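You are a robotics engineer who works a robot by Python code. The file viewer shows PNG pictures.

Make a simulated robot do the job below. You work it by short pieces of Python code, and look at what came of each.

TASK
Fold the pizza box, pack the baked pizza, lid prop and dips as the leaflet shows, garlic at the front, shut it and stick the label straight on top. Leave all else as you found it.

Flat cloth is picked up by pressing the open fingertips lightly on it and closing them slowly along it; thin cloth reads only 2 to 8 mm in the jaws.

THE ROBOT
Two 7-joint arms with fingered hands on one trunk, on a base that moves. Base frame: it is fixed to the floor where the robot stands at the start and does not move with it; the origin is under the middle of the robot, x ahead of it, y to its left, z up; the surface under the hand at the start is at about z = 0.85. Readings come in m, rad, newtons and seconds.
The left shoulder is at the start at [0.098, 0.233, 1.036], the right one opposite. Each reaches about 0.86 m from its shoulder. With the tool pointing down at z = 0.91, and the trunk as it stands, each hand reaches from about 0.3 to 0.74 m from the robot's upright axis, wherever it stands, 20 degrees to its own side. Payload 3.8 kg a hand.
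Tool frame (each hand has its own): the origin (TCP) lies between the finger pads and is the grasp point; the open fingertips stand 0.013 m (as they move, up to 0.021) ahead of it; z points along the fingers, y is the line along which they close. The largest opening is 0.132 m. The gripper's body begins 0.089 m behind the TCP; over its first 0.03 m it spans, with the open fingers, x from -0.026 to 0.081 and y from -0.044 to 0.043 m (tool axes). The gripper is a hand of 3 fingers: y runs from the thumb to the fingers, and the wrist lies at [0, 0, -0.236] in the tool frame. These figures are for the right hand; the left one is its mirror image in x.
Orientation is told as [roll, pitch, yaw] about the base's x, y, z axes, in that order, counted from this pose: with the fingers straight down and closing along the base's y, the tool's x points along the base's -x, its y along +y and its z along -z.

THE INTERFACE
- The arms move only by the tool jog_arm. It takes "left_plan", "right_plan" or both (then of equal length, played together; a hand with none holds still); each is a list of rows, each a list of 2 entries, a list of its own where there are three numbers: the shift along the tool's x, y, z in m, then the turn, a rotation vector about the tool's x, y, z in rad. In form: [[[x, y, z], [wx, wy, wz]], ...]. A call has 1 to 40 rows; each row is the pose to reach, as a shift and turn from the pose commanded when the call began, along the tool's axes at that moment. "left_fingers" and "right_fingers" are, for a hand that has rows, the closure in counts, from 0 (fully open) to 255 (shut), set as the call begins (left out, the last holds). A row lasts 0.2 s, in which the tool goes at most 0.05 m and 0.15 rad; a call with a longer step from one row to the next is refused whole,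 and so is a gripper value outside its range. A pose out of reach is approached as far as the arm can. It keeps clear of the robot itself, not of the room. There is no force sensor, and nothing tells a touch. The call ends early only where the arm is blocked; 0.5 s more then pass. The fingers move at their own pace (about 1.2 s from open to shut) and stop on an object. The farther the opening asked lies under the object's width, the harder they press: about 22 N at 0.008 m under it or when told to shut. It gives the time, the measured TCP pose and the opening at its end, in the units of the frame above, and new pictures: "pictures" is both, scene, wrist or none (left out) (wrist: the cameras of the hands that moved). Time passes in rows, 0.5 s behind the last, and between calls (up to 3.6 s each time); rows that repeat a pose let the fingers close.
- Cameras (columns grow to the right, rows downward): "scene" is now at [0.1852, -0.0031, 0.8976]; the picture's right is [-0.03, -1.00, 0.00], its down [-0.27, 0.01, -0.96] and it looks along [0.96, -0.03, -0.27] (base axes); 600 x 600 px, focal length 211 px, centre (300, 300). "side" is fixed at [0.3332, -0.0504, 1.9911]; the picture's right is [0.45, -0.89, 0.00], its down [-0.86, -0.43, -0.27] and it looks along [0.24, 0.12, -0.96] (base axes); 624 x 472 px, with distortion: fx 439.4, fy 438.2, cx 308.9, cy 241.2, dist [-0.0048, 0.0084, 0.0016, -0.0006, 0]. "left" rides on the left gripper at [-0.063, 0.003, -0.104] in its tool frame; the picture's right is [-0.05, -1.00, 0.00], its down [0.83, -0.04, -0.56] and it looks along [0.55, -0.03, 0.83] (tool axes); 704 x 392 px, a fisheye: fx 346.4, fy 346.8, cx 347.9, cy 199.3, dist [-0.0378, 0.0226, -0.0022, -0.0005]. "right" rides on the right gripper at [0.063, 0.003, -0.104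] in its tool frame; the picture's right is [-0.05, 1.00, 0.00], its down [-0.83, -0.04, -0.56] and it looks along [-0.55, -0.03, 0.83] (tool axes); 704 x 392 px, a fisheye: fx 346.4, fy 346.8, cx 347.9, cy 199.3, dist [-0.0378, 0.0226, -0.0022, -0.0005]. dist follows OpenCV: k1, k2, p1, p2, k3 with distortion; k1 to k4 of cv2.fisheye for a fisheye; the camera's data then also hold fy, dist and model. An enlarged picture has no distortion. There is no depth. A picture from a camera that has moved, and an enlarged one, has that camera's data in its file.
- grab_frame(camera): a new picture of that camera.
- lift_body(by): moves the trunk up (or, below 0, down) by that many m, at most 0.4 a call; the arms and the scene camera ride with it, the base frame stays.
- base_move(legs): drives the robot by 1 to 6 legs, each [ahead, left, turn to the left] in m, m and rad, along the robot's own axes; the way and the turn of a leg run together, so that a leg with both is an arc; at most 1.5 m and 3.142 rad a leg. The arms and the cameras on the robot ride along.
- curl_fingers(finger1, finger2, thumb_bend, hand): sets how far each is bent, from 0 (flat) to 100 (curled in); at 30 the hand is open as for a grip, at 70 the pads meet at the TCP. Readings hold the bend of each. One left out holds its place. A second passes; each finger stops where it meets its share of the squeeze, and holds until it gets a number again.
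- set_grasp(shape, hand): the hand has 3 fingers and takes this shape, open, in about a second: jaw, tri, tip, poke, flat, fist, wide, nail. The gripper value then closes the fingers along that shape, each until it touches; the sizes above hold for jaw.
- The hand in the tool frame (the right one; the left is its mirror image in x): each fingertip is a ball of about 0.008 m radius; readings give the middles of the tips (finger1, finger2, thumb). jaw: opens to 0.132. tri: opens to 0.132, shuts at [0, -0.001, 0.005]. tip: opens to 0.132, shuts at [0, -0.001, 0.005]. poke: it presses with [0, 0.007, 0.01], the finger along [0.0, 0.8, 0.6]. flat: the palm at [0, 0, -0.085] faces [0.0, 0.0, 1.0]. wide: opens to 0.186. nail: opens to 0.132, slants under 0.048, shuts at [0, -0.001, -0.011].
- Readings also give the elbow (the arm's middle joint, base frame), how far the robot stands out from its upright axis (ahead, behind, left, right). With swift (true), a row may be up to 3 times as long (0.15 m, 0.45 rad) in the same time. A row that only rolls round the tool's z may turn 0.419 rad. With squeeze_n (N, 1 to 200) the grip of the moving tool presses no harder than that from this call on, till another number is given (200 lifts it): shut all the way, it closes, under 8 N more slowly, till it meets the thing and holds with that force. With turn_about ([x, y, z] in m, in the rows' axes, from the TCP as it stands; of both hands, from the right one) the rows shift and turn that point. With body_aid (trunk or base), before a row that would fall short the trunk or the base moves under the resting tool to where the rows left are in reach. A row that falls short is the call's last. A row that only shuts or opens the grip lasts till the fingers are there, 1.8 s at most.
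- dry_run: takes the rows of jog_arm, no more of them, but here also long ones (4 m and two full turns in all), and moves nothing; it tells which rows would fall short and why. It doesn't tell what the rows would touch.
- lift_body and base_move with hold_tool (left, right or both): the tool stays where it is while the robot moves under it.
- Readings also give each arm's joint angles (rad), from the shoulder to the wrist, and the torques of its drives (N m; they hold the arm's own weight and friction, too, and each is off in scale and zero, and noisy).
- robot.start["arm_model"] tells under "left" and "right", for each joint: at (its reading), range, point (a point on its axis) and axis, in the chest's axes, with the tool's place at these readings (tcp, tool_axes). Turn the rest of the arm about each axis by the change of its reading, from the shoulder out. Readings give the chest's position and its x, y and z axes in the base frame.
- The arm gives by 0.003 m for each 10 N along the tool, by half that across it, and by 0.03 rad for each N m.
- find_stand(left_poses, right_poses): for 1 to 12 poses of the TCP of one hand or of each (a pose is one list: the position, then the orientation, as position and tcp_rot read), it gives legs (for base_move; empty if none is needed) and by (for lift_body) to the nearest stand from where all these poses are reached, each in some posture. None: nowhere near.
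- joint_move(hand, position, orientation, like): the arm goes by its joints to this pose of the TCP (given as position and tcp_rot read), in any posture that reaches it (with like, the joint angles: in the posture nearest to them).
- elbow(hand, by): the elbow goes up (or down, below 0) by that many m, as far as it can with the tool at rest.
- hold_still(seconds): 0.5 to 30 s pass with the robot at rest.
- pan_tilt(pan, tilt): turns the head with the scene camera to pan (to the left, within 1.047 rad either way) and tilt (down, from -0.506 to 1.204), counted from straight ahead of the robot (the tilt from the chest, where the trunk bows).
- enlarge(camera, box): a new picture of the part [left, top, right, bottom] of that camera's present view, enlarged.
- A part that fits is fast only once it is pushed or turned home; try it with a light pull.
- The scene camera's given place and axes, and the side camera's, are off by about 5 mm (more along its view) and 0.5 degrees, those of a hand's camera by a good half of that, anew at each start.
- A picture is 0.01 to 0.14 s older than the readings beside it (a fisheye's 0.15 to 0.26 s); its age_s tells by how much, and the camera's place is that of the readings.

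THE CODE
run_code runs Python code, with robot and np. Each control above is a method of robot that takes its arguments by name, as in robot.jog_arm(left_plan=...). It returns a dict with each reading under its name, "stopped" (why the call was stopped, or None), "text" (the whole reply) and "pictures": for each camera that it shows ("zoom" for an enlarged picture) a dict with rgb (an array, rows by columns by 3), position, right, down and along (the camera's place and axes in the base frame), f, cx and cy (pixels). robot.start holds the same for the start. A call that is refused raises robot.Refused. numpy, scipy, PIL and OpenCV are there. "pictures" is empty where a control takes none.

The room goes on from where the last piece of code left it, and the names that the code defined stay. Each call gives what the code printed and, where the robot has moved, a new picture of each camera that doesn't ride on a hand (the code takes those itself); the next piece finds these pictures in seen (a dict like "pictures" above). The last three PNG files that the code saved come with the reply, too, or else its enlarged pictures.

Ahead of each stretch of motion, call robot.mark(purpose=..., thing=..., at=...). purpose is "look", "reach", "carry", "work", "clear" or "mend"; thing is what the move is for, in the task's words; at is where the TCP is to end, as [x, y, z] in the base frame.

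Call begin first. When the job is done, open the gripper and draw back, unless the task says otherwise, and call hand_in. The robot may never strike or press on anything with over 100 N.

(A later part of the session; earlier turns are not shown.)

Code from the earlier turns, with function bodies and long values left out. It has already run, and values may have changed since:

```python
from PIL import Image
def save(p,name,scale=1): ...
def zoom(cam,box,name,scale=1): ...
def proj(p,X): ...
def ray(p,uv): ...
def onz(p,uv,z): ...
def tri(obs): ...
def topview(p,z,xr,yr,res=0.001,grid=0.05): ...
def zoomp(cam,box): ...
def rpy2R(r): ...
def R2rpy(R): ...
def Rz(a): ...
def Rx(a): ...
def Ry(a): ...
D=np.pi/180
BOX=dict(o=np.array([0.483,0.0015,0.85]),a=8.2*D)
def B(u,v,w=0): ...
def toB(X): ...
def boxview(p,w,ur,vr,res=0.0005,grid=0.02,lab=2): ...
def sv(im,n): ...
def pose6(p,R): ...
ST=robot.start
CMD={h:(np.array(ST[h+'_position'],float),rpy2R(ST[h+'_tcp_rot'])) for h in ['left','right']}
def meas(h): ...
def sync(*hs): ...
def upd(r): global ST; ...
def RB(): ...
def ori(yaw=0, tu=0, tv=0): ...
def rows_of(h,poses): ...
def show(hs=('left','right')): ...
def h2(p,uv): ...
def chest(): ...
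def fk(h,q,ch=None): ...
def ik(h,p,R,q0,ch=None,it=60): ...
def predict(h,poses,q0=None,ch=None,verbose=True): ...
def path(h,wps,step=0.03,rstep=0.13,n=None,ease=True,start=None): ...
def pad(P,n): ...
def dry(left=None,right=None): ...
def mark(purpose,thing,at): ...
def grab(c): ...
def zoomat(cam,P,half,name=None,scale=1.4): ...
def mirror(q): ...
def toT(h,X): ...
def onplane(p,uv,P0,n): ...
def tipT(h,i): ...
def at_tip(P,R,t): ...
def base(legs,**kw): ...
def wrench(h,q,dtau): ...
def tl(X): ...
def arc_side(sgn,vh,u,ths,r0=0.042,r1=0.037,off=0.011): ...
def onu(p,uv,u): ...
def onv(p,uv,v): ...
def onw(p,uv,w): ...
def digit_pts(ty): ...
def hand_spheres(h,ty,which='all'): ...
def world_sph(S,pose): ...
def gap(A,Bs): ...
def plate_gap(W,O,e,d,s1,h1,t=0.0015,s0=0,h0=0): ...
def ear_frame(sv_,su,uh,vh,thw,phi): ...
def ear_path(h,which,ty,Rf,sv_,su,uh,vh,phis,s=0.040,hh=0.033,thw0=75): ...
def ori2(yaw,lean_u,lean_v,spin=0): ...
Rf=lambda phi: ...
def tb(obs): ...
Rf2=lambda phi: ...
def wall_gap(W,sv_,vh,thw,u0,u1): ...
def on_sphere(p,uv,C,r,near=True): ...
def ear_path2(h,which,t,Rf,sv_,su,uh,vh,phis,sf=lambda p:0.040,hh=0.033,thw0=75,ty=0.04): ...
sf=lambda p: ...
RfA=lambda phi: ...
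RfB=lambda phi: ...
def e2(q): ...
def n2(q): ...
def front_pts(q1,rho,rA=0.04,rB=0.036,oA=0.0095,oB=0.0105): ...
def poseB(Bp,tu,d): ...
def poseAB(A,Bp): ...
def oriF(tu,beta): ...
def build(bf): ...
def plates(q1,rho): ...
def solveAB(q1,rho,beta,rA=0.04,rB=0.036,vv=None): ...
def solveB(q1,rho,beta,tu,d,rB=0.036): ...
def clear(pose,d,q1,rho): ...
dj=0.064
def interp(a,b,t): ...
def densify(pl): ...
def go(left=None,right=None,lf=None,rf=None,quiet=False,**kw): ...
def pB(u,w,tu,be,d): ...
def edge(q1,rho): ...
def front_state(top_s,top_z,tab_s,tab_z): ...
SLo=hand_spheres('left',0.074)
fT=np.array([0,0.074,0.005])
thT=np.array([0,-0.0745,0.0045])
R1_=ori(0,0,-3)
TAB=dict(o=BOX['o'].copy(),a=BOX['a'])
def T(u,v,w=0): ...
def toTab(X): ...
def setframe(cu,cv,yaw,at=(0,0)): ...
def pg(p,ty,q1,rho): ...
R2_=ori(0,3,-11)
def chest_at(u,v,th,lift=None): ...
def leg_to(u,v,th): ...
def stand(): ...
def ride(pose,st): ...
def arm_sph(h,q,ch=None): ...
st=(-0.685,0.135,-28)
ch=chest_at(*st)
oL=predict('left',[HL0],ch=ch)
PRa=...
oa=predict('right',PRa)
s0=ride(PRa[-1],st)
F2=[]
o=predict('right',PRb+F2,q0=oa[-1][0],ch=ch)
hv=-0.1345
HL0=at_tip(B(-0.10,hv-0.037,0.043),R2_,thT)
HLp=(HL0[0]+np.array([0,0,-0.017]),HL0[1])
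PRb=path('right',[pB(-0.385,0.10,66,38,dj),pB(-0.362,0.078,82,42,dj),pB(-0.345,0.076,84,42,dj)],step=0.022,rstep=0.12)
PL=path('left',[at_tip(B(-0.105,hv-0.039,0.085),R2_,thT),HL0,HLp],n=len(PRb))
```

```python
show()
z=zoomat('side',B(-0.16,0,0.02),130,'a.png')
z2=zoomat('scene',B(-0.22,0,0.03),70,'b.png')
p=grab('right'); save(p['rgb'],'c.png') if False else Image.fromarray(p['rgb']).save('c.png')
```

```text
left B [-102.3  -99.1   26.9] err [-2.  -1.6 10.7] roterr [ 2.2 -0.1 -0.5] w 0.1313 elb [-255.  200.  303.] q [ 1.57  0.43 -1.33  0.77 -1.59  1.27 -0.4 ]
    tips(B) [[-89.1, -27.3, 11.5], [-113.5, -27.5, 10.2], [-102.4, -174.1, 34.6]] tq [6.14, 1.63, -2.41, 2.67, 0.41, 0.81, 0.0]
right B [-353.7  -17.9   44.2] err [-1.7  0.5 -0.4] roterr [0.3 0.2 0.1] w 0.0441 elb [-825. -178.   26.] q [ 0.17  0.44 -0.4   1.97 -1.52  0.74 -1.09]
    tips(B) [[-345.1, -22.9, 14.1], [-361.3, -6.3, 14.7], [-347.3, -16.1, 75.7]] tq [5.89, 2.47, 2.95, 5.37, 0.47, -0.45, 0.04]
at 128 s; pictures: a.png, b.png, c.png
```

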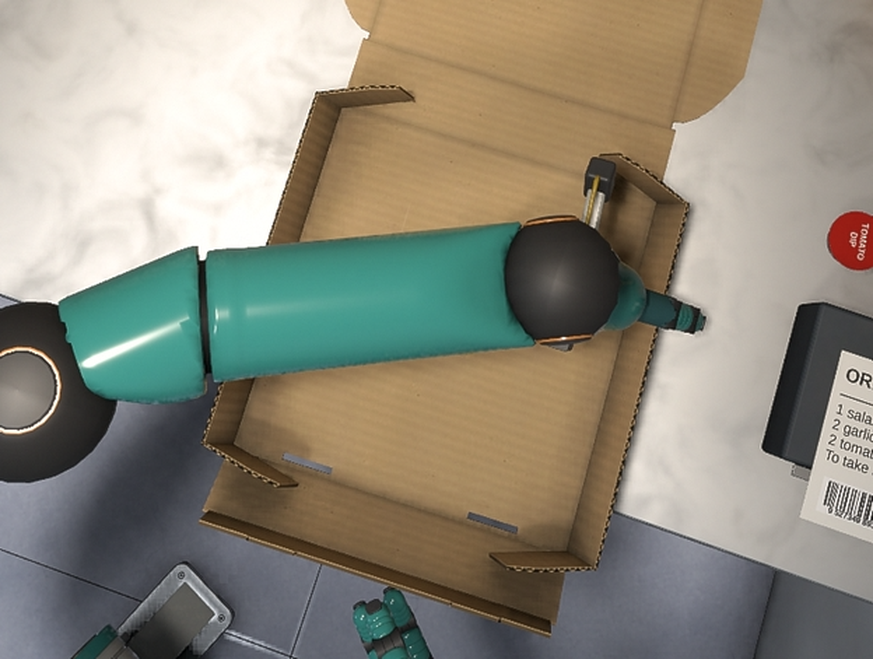

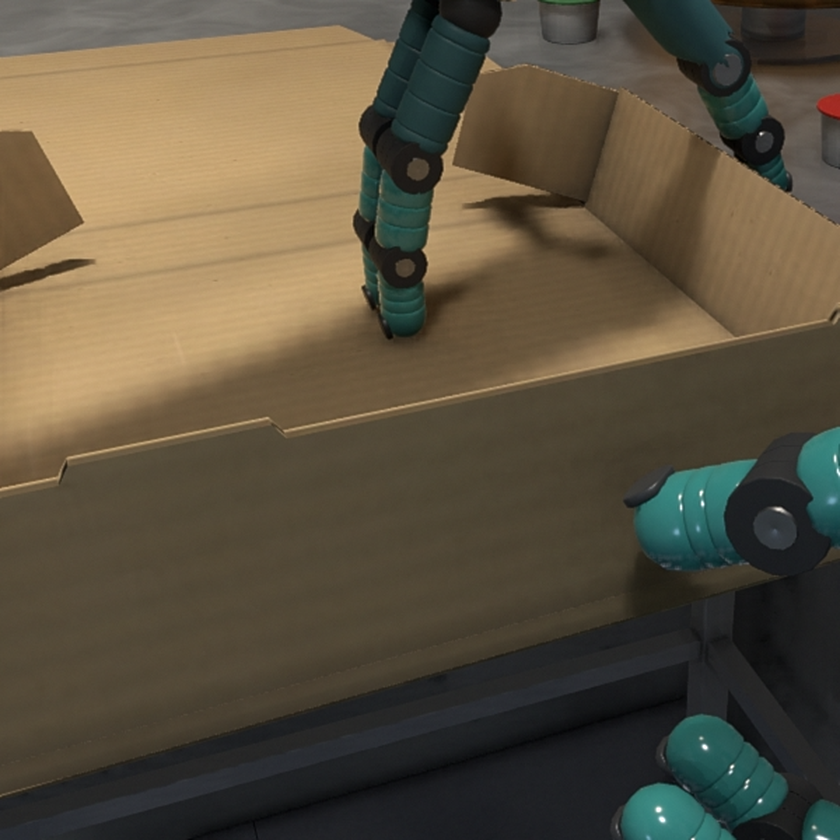

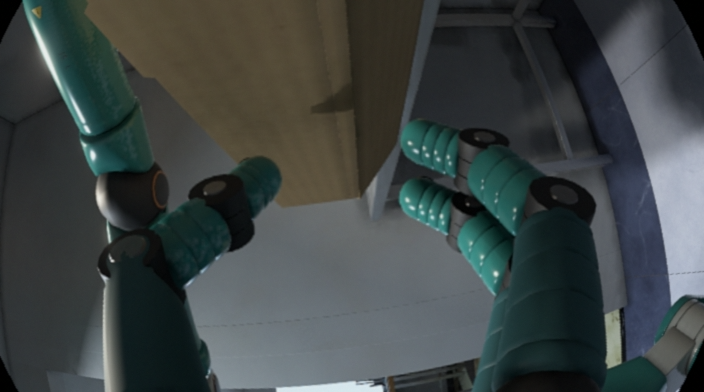

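```python
for p,R in F2: print(np.round(toB(p)*1000,1), np.round(Rz(-BOX['a'])@R[:,2],2), np.round(Rz(-BOX['a'])@R[:,1],2))
print(ST.keys())
print(ST.get('left_bend'), [ (k,ST[k]) for k in ST if 'bend' in k])
```

```text
[-324.3  -18.3   56.9] [ 0.75  0.66 -0.04] [-0.05  0.   -1.  ]
[-314.2  -18.1   62.3] [ 0.76  0.63 -0.17] [-0.22  0.   -0.97]
[-302.9  -17.9   65.9] [ 0.74  0.59 -0.32] [-0.4   0.   -0.92]
[-292.4  -17.7   67.3] [ 0.7   0.54 -0.46] [-0.55  0.   -0.84]
[-281.6  -17.5   66.8] [ 0.63  0.5  -0.59] [-0.69  0.   -0.73]
[-277.9  -17.3   63.9] [ 0.57  0.45 -0.69] [-0.77  0.   -0.64]
[-274.5  -17.    59.9] [ 0.47  0.41 -0.78] [-0.86  0.   -0.51]
[-272.   -16.8   55.1] [ 0.34  0.36 -0.87] [-0.93  0.   -0.36]
[-270.9  -16.5   50.1] [ 0.18  0.31 -0.93] [-0.98  0.   -0.19]
[-271.1  -16.3   45.1] [-0.    0.26 -0.97] [-1.  0.  0.]
dict_keys(['stopped', 'text', 'time', 'left_position', 'left_tcp_rot', 'left_gripper_width', 'left_shape', 'left_bend', 'left_fingertips', 'left_joint angles', 'left_joint torques', 'left_elbow', 'right_position', 'right_tcp_rot', 'right_gripper_width', 'right_shape', 'right_bend', 'right_fingertips', 'right_joint angles', 'right_joint torques', 'right_elbow', 'trunk travel left (down, up)', 'robot x, y, heading', 'stands out', 'chest position', 'chest axes', 'head pan, tilt', 'pictures', 'arm_model', "left joints allow a turn about the tool's z of", "right joints allow a turn about the tool's z of"])
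[30.0, 30.0, 30.0] [('left_bend', [30.0, 30.0, 30.0]), ('right_bend', [57.0, 57.0, 56.0])]
at 128 s; pictures: none, as the robot has not moved
```

```python
mark('work','pizza box right side wall',meas('left')[0])
r=upd(robot.curl_fingers(hand='left',thumb_bend=47));print(r['stopped'],ST['left_bend']);show(('left',))
z=zoomat('side',B(-0.16,0,0.02),130,'a.png')
z2=zoomat('scene',B(-0.15,-0.08,0.03),70,'b.png')
print(proj(z,B(-0.28,-0.1345,0.054))*1.4, proj(z,B(-0.025,-0.1345,0.054))*1.4)
```

```text
None [30.0, 30.0, 33.0]
left B [-102.3  -99.2   27. ] err [-2.  -1.7 10.8] roterr [ 2.1 -0.3 -0.5] w 0.1247 elb [-250.  200.  303.] q [ 1.57  0.43 -1.33  0.78 -1.59  1.27 -0.4 ]
    tips(B) [[-89.0, -27.5, 11.5], [-113.1, -25.9, 9.7], [-102.8, -163.8, 31.9]] tq [7.34, 3.01, -1.37, 3.26, 0.26, 0.45, 0.08]
[[573.88752839 565.89599077]] [[667.72730114 201.64586253]]
at 129 s; pictures: scene, side, a.png, b.png
```

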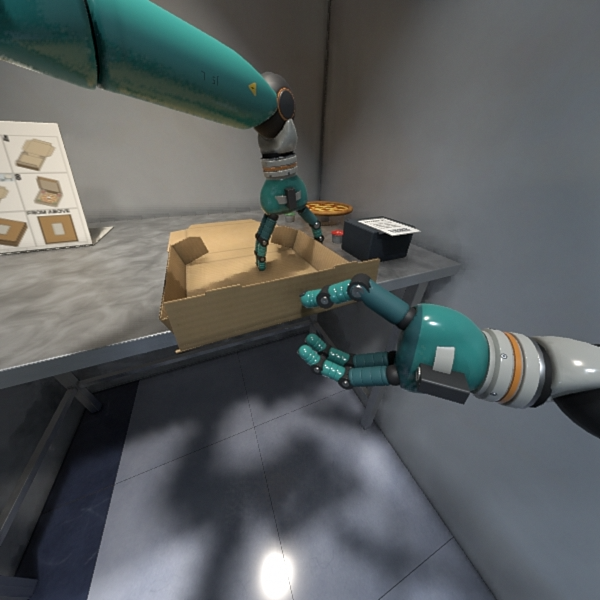

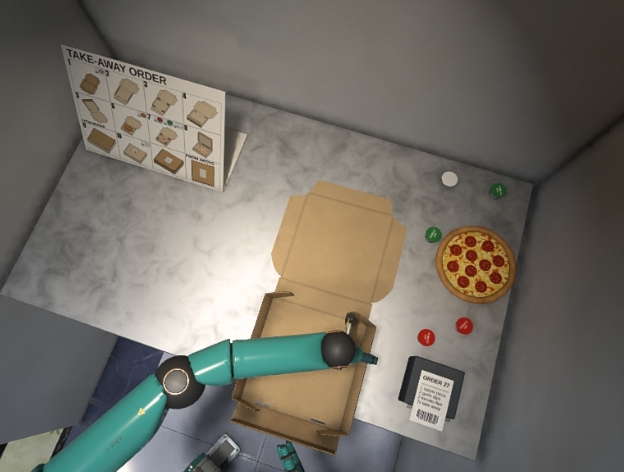

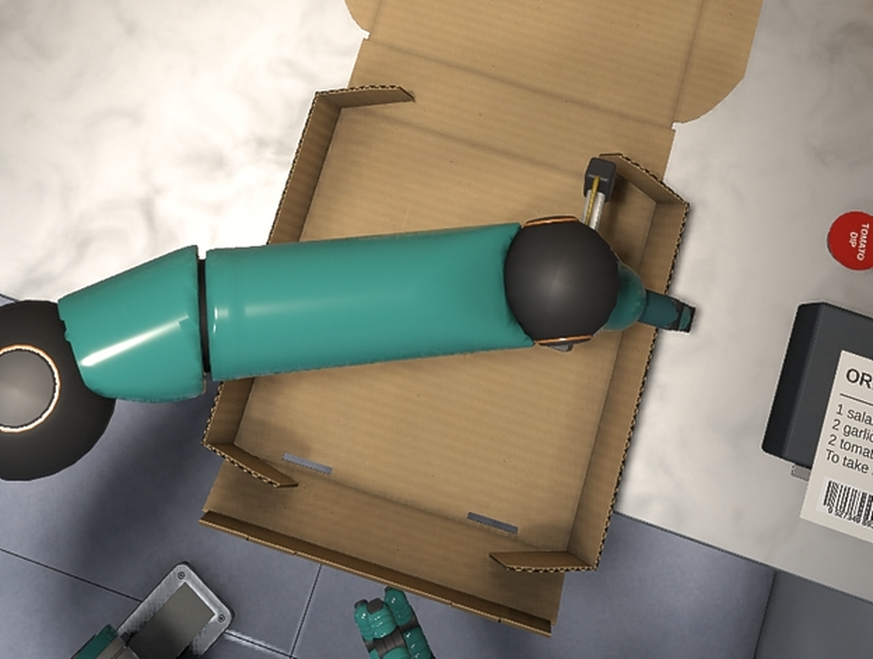

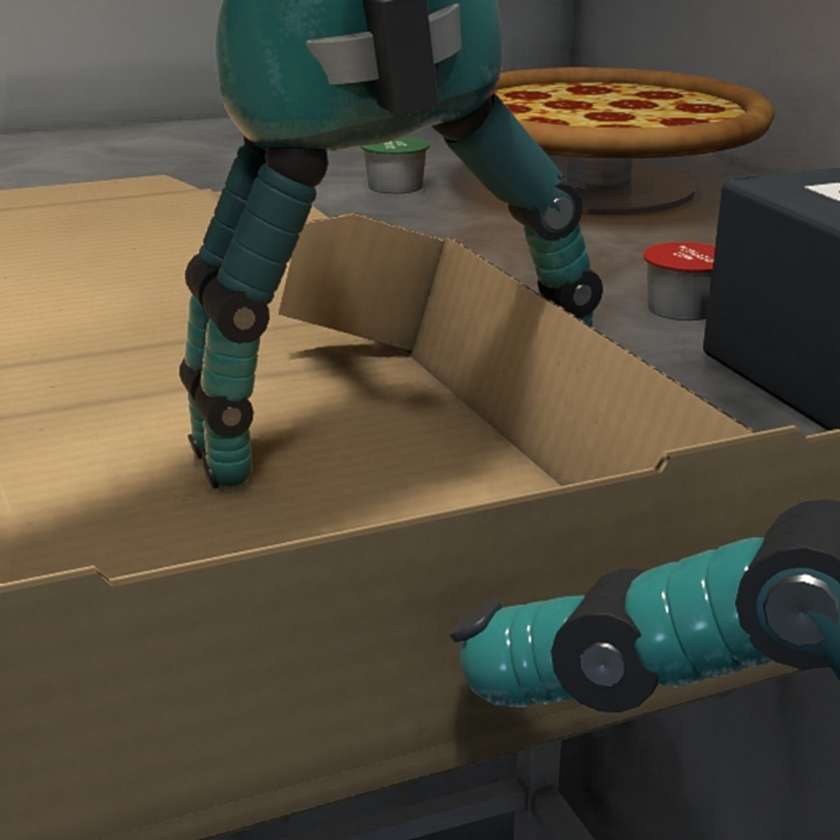

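```python
print(r['text'])
g=robot.grab_frame(camera='left');print(g['text']);print(g.keys())
Image.fromarray(g['pictures']['left']['rgb']).save('c.png')
d=robot.dry_run(left_plan=[[[0,0,0],[0,0,0]]]);print(d['text'])
```

```text
time: 129.0
left_position: [0.4013, -0.1199, 0.877]
left_tcp_rot: [-0.155, -0.056, 0.175]
left_gripper_width: 0.1247
left_shape: fingers
left_bend: [30.0, 30.0, 33.0]
left_fingertips: [[-0.0123, 0.0734, 0.0049], [0.0119, 0.075, 0.0051], [0.0002, -0.0646, 0.0051]]
left_joint angles: [1.571, 0.429, -1.328, 0.777, -1.59, 1.271, -0.398]
left_joint torques: [7.34, 3.01, -1.37, 3.26, 0.26, 0.45, 0.08]
left_elbow: [0.2036, 0.1486, 1.1533]
right_position: [0.1408, -0.0842, 0.8956]
right_tcp_rot: [-1.496, -0.072, 2.477]
right_gripper_width: 0.0463
right_shape: jaw
right_bend: [56.0, 56.0, 56.0]
right_fingertips: [[0.0123, 0.0312, 0.0053], [-0.0127, 0.0307, 0.005], [-0.0003, -0.0333, 0.0041]]
right_joint angles: [0.175, 0.442, -0.403, 1.969, -1.515, 0.737, -1.091]
right_joint torques: [5.99, 2.46, 2.91, 5.19, 0.57, -0.36, 0.02]
right_elbow: [-0.2925, -0.3249, 0.8787]
trunk travel left (down, up): [-0.474, 0.007]
robot x, y, heading: [-0.2187, 0.0345, -0.347]
stands out: [0.696, 0.28, 0.32, 0.44]
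chest position: [-0.2268, 0.037, 1.1781]
chest axes: [[0.9288, -0.3361, -0.156], [0.3403, 0.9403, 0.0005], [0.1466, -0.0535, 0.9878]]
head pan, tilt: [0.098, 0.602]
taken
dict_keys(['stopped', 'text', 'taken', 'pictures'])
every row is in reach
left fingertips at the last pose, as now bent (base frame): [[0.401, -0.045, 0.848], [0.378, -0.049, 0.847], [0.413, -0.182, 0.874]]
at 129 s; pictures: scene, side, c.png
```

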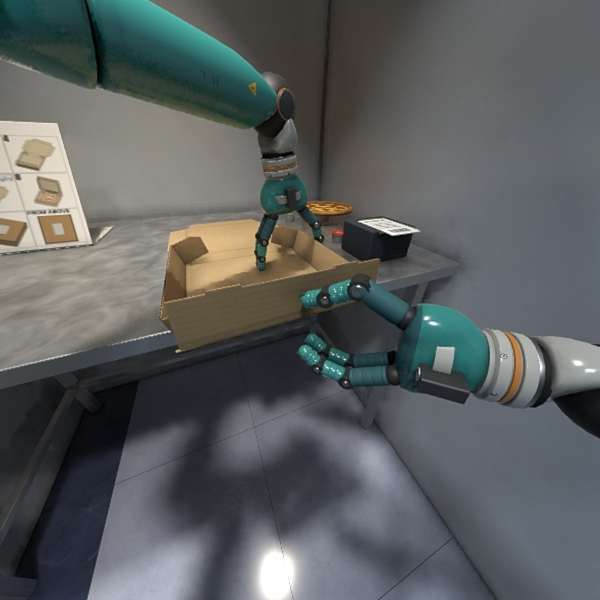

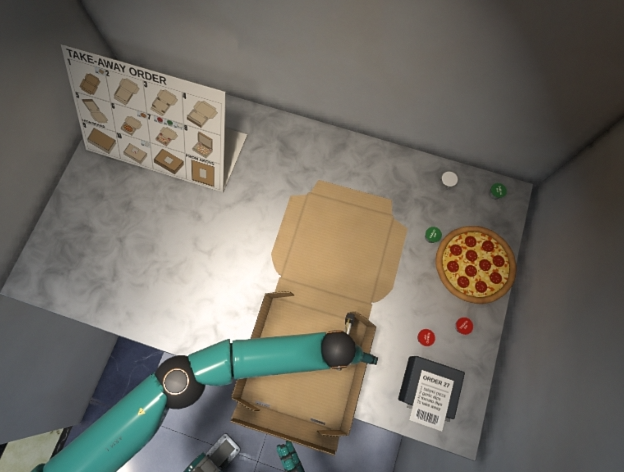

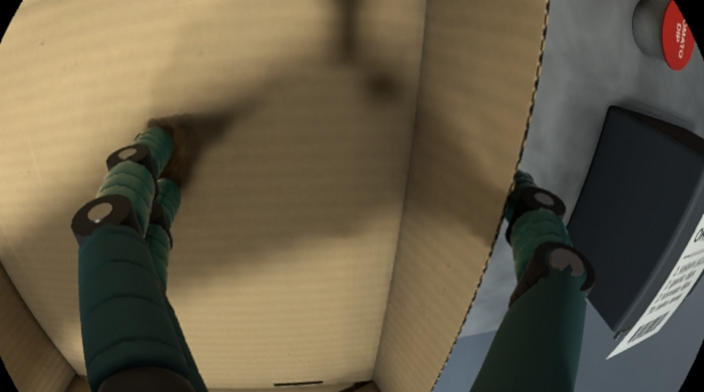

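```python
go(left=[CMD['left']],squeeze_n=200)
print(ST['left_bend'])
if ST['left_bend'][2]<40:
    r=upd(robot.curl_fingers(hand='left',thumb_bend=44));print(r['stopped'],ST['left_bend']);show(('left',))
z=zoomat('side',B(-0.16,0,0.02),130,'a.png')
z2=zoomat('scene',B(-0.15,-0.08,0.03),70,'b.png')
```

```text
left B [-102.3  -99.6   27.1] err [-2.1 -2.1 10.9] roterr [ 2.  -0.3 -0.5] w 0.1158 elb [-250.  200.  303.] q [ 1.57  0.43 -1.33  0.78 -1.59  1.27 -0.4 ]
    tips(B) [[-89.1, -27.9, 11.5], [-113.2, -26.3, 9.7], [-103.6, -156.9, 31.0]] tq [7.4, 3.35, -1.86, 3.03, 0.17, 0.57, 0.03]
[30.0, 29.0, 36.0]
None [30.0, 29.0, 42.0]
left B [-101.6  -99.4   25.8] err [-1.4 -1.9  9.6] roterr [ 2.  -0.3 -0.4] w 0.1068 elb [-250.  200.  303.] q [ 1.57  0.43 -1.33  0.78 -1.59  1.27 -0.4 ]
    tips(B) [[-88.5, -27.7, 10.2], [-113.6, -26.8, 9.8], [-101.8, -147.8, 31.7]] tq [7.99, 2.99, -1.84, 2.54, 0.05, 0.8, -0.08]
at 131 s; pictures: scene, side, a.png, b.png
```

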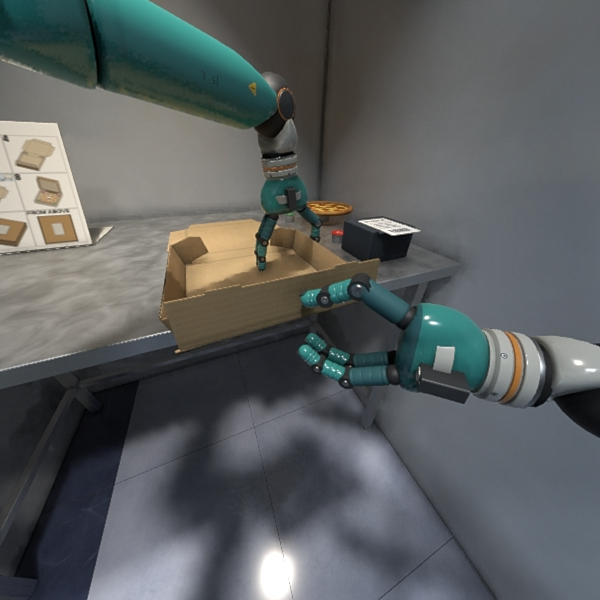

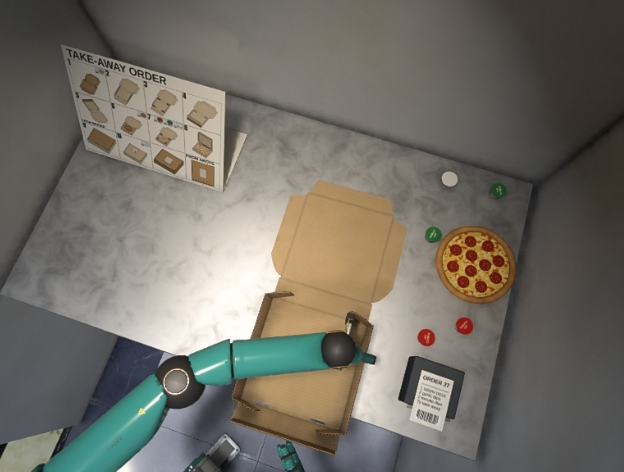

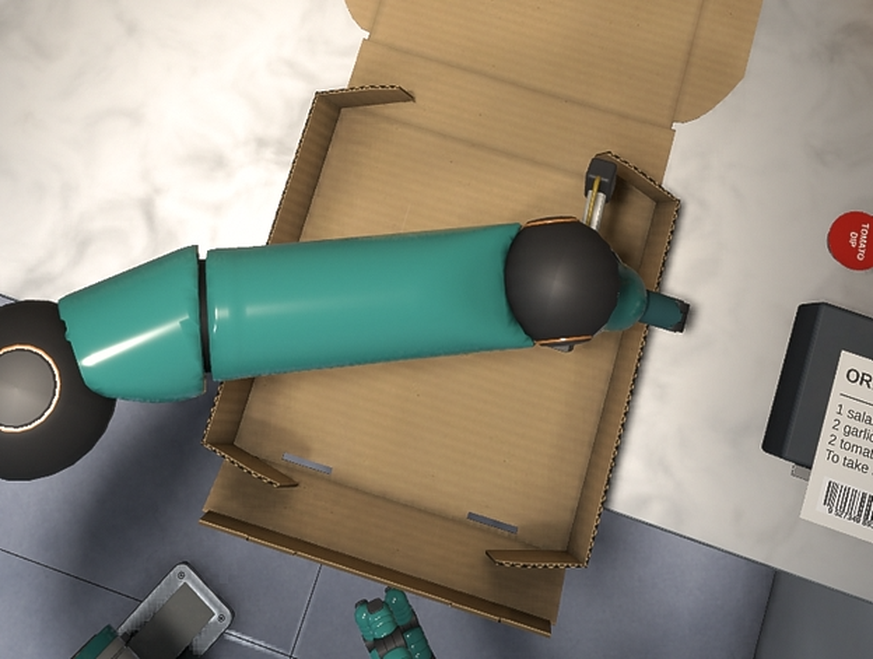

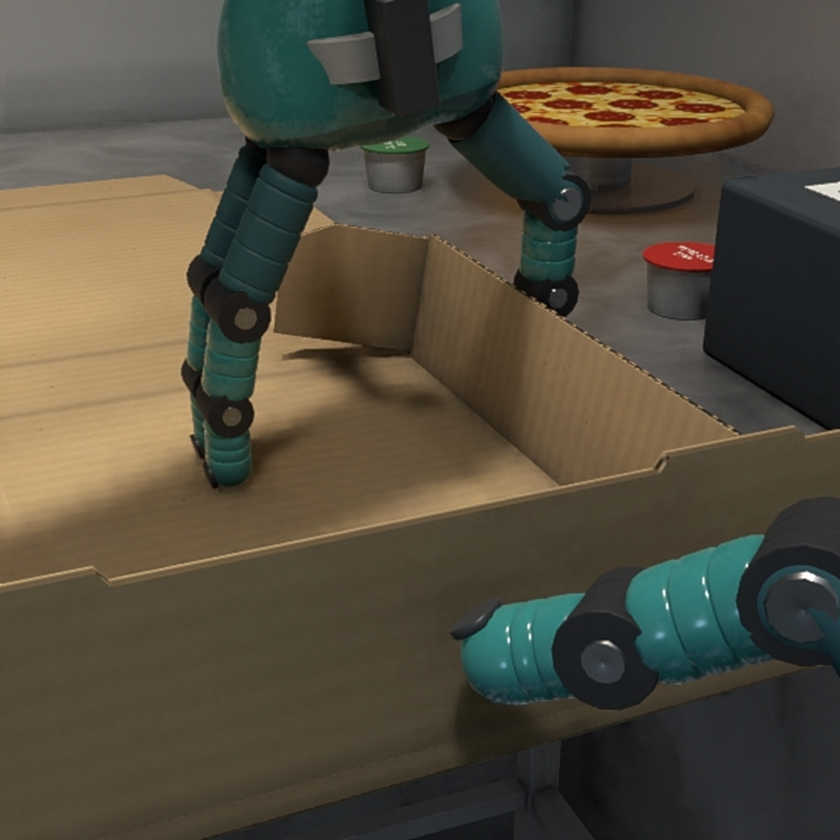

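```python
r=upd(robot.curl_fingers(hand='left',thumb_bend=48));print(r['stopped'],ST['left_bend']);show(('left',))
z=zoomat('side',B(-0.16,0,0.02),130,'a.png')
z2=zoomat('scene',B(-0.15,-0.08,0.03),70,'b.png')
```

```text
None [30.0, 27.0, 47.0]
left B [-102.  -101.3   27.3] err [-1.8 -3.8 11.1] roterr [ 1.4 -0.3 -0.6] w 0.0979 elb [-252.  201.  302.] q [ 1.57  0.43 -1.33  0.78 -1.59  1.26 -0.39]
    tips(B) [[-88.7, -29.7, 11.0], [-113.1, -25.6, 10.2], [-101.7, -138.5, 32.1]] tq [6.89, 4.51, -2.26, 2.37, -0.21, 1.12, 0.03]
at 132 s; pictures: scene, side, a.png, b.png
```

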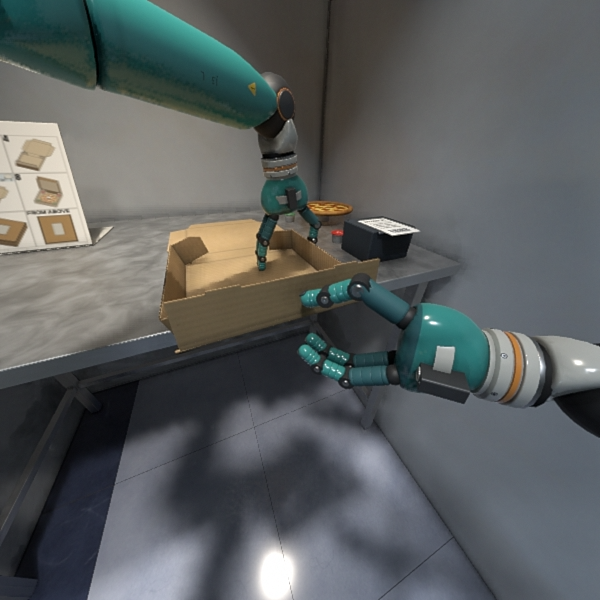

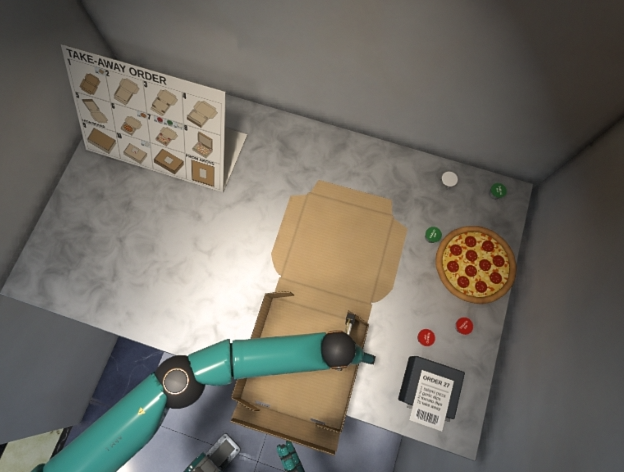

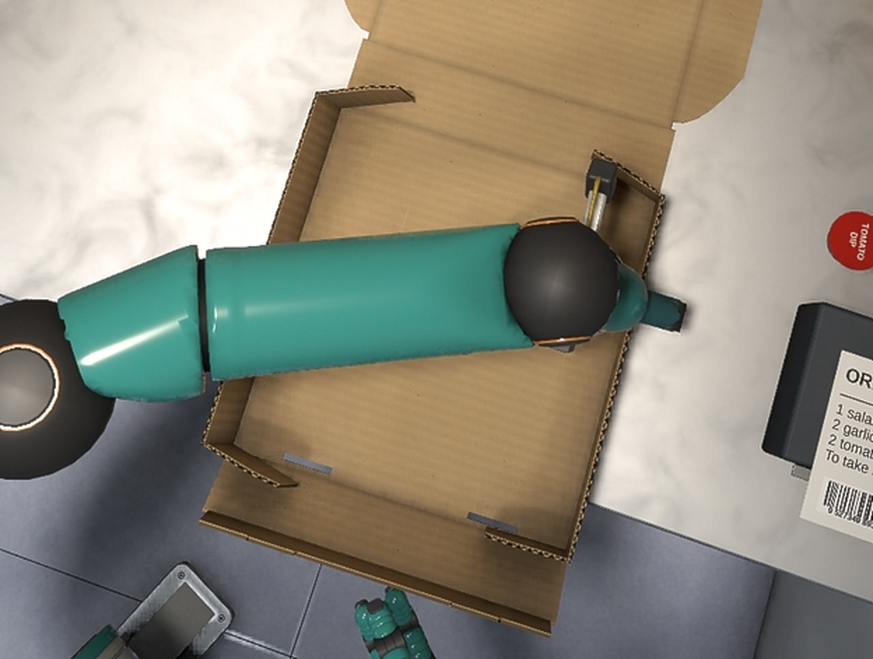

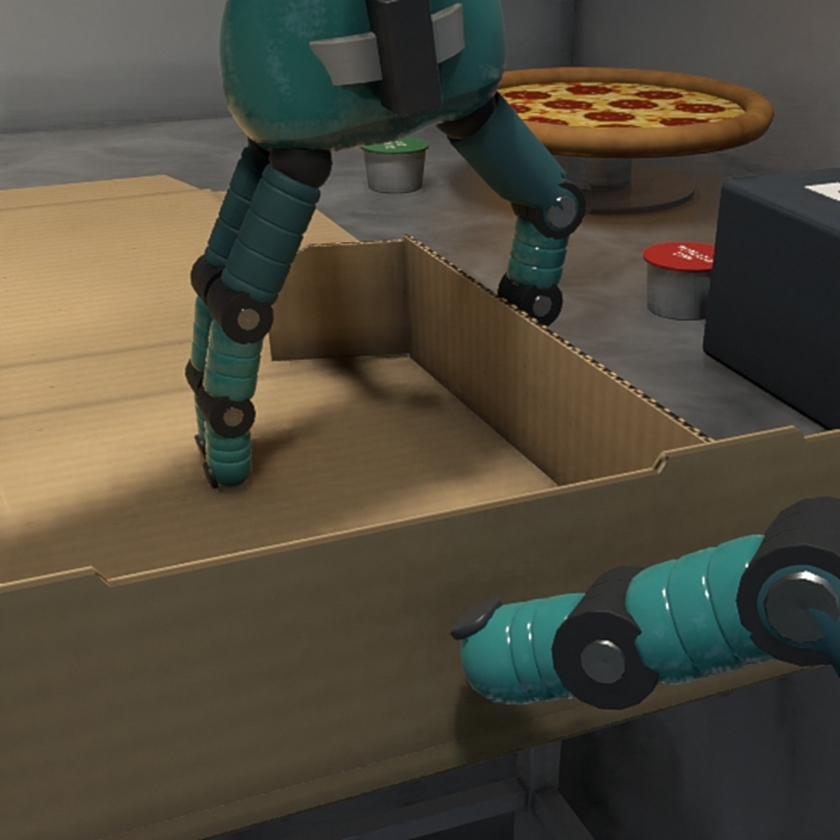

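```python
r=upd(robot.curl_fingers(hand='left',thumb_bend=46));print(r['stopped'],ST['left_bend']);show(('left',))
mark('work','pizza box front wall',F2[4][0])
go(right=path('right',F2[:5],step=0.012),squeeze_n=200)
z=zoomat('side',B(-0.2,0,0.02),130,'a.png')
z2=zoomat('scene',B(-0.24,0,0.05),100,'b.png')
Image.fromarray(grab('right')['rgb']).save('c.png')
print(proj(z,B(-0.28,-0.1345,0.054))*1.4, proj(z,B(-0.025,-0.1345,0.054))*1.4)
```

```text
None [29.0, 26.0, 44.0]
left B [-102.3 -101.2   26.1] err [-2.1 -3.7  9.9] roterr [ 1.7 -0.1 -0.3] w 0.1023 elb [-252.  201.  302.] q [ 1.57  0.43 -1.33  0.78 -1.59  1.26 -0.39]
    tips(B) [[-89.1, -27.5, 10.8], [-113.8, -25.8, 9.9], [-102.3, -141.6, 29.4]] tq [8.31, 4.56, -1.52, 2.28, -0.35, 0.79, 0.03]
right B [-282.8  -18.8   67.5] err [-1.2 -1.3  0.7] roterr [-0.1 -0.1 -0.3] w 0.0467 elb [-682. -218.   63.] q [ 0.62  0.38 -0.48  2.02 -2.25  1.24  0.19]
    tips(B) [[-297.0, -26.6, 37.3], [-305.2, -5.2, 46.5], [-257.5, -16.6, 89.4]] tq [10.1, 1.1, 3.61, 3.57, -0.16, -0.64, 0.07]
[[590.06306459 532.96376243]] [[683.49344531 170.30273756]]
at 136 s; pictures: scene, side, a.png, b.png, c.png
```

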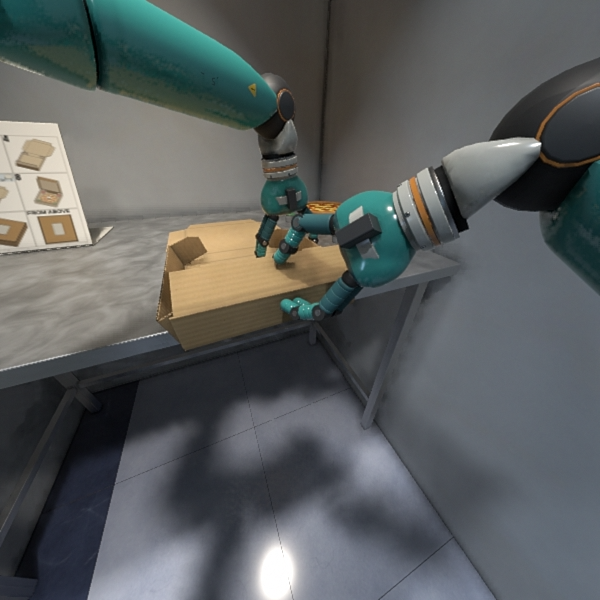

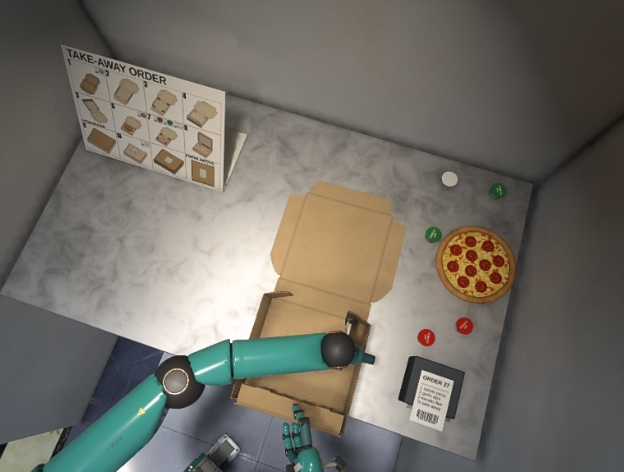

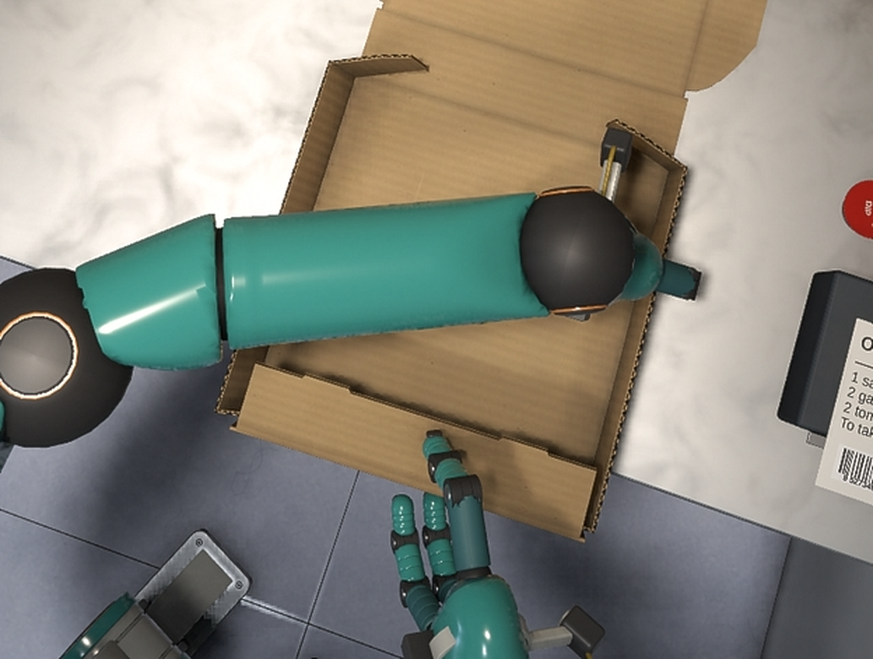

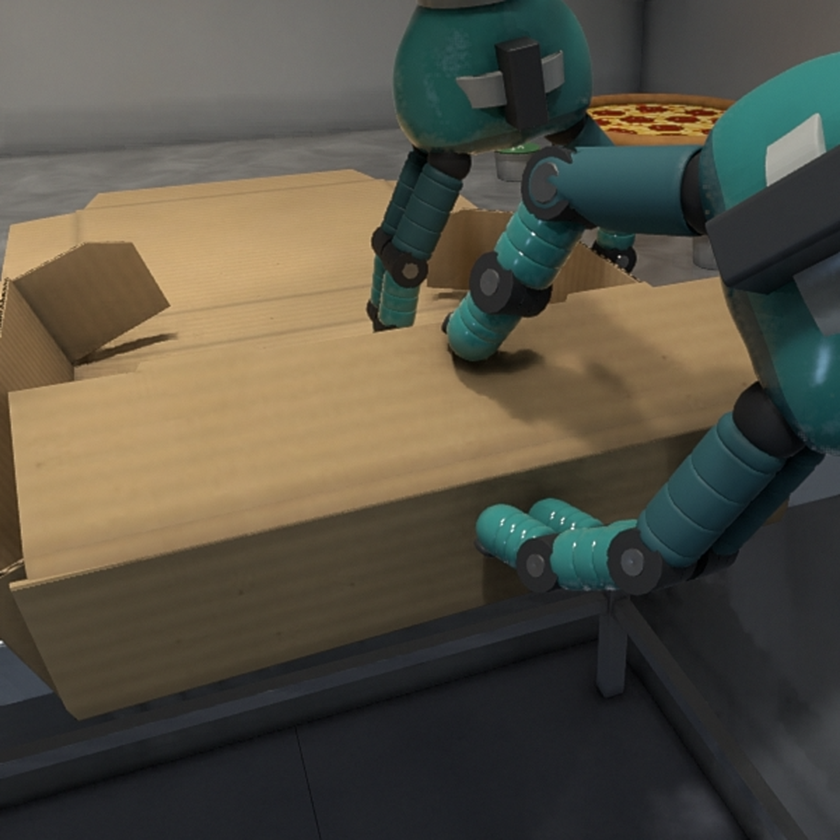

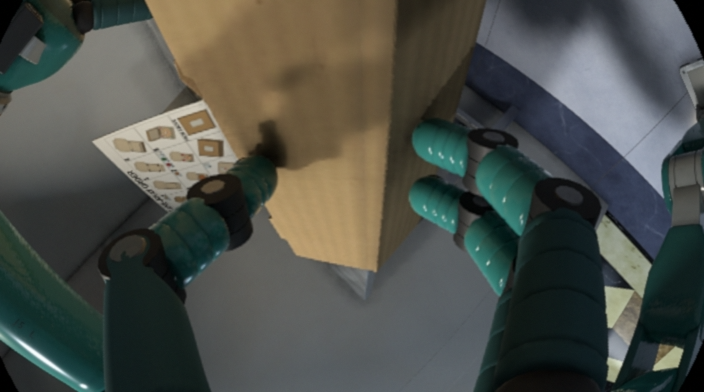

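```python
z=zoomat('scene',B(-0.28,0.115,0.04),40,'a.png')
z2=zoomat('side',B(-0.27,0.11,0.04),45,'b.png')
z3=zoomat('side',B(-0.27,-0.12,0.04),45,'c.png')
for zz in (z2,z3):
  for P in [B(-0.2855,0.122,0.056),B(-0.2855,-0.1345,0.056),B(-0.2855,0.122,0.0),B(-0.2855,-0.1345,0.0)]: print(proj(zz,P)*1.4)
```

```text
[[368.08346687 393.20089952]]
[[1398.48100065  725.40029074]]
[[403.94801466 375.2714831 ]]
[[1382.41822635  690.16846746]]
[[-543.34756094  102.08580557]]
[[488.30382762 434.68943863]]
[[-507.43937084   84.13457146]]
[[472.22150709 399.41474298]]
at 136 s; pictures: a.png, b.png, c.png
```

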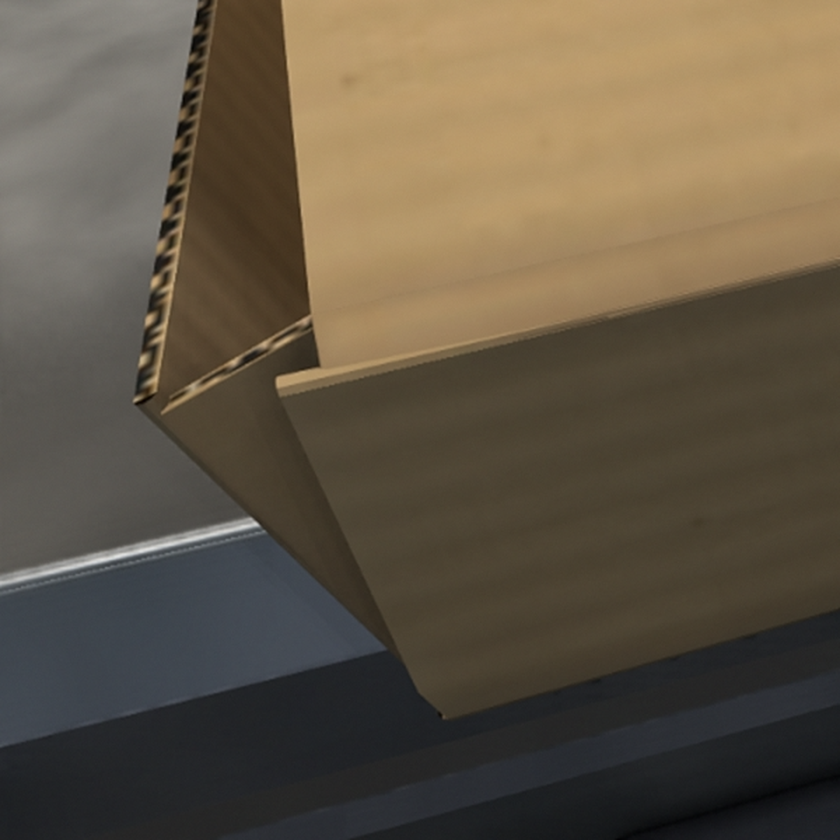

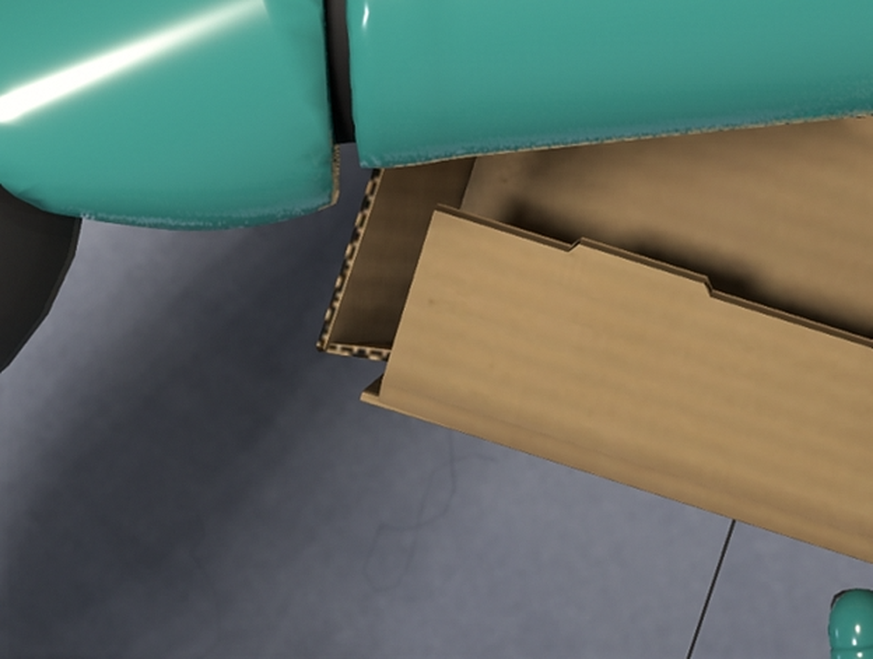

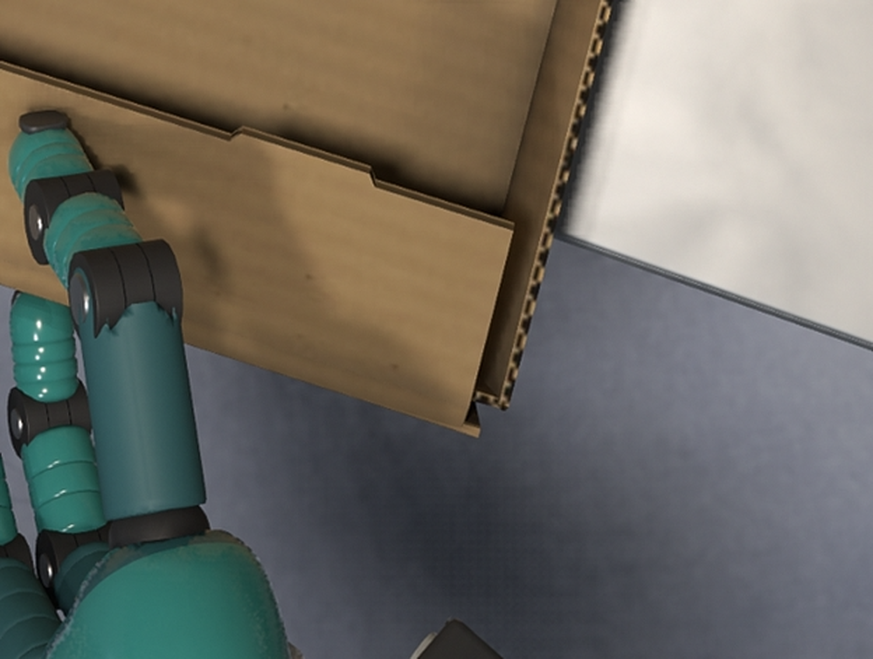

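```python
mark('work','pizza box inner front panel',F2[6][0])
go(right=path('right',F2[5:7],step=0.008))
z=zoomat('scene',B(-0.28,0.115,0.04),40,'a.png')
z2=zoomat('side',B(-0.27,0.11,0.04),45,'b.png')
z3=zoomat('side',B(-0.27,-0.12,0.04),45,'c.png')
```

```text
right B [-275.1  -17.9   61.6] err [-0.6 -0.9  1.7] roterr [ 0.  -0.4  0.1] w 0.0493 elb [-623. -219.   96.] q [ 0.81  0.34 -0.52  1.9  -2.25  1.51  0.41]
    tips(B) [[-297.3, -26.8, 37.0], [-301.7, -4.3, 46.2], [-244.4, -16.4, 75.9]] tq [10.57, 1.82, 3.26, 2.42, -0.36, 0.27, 0.16]
at 137 s; pictures: scene, side, a.png, b.png, c.png
```

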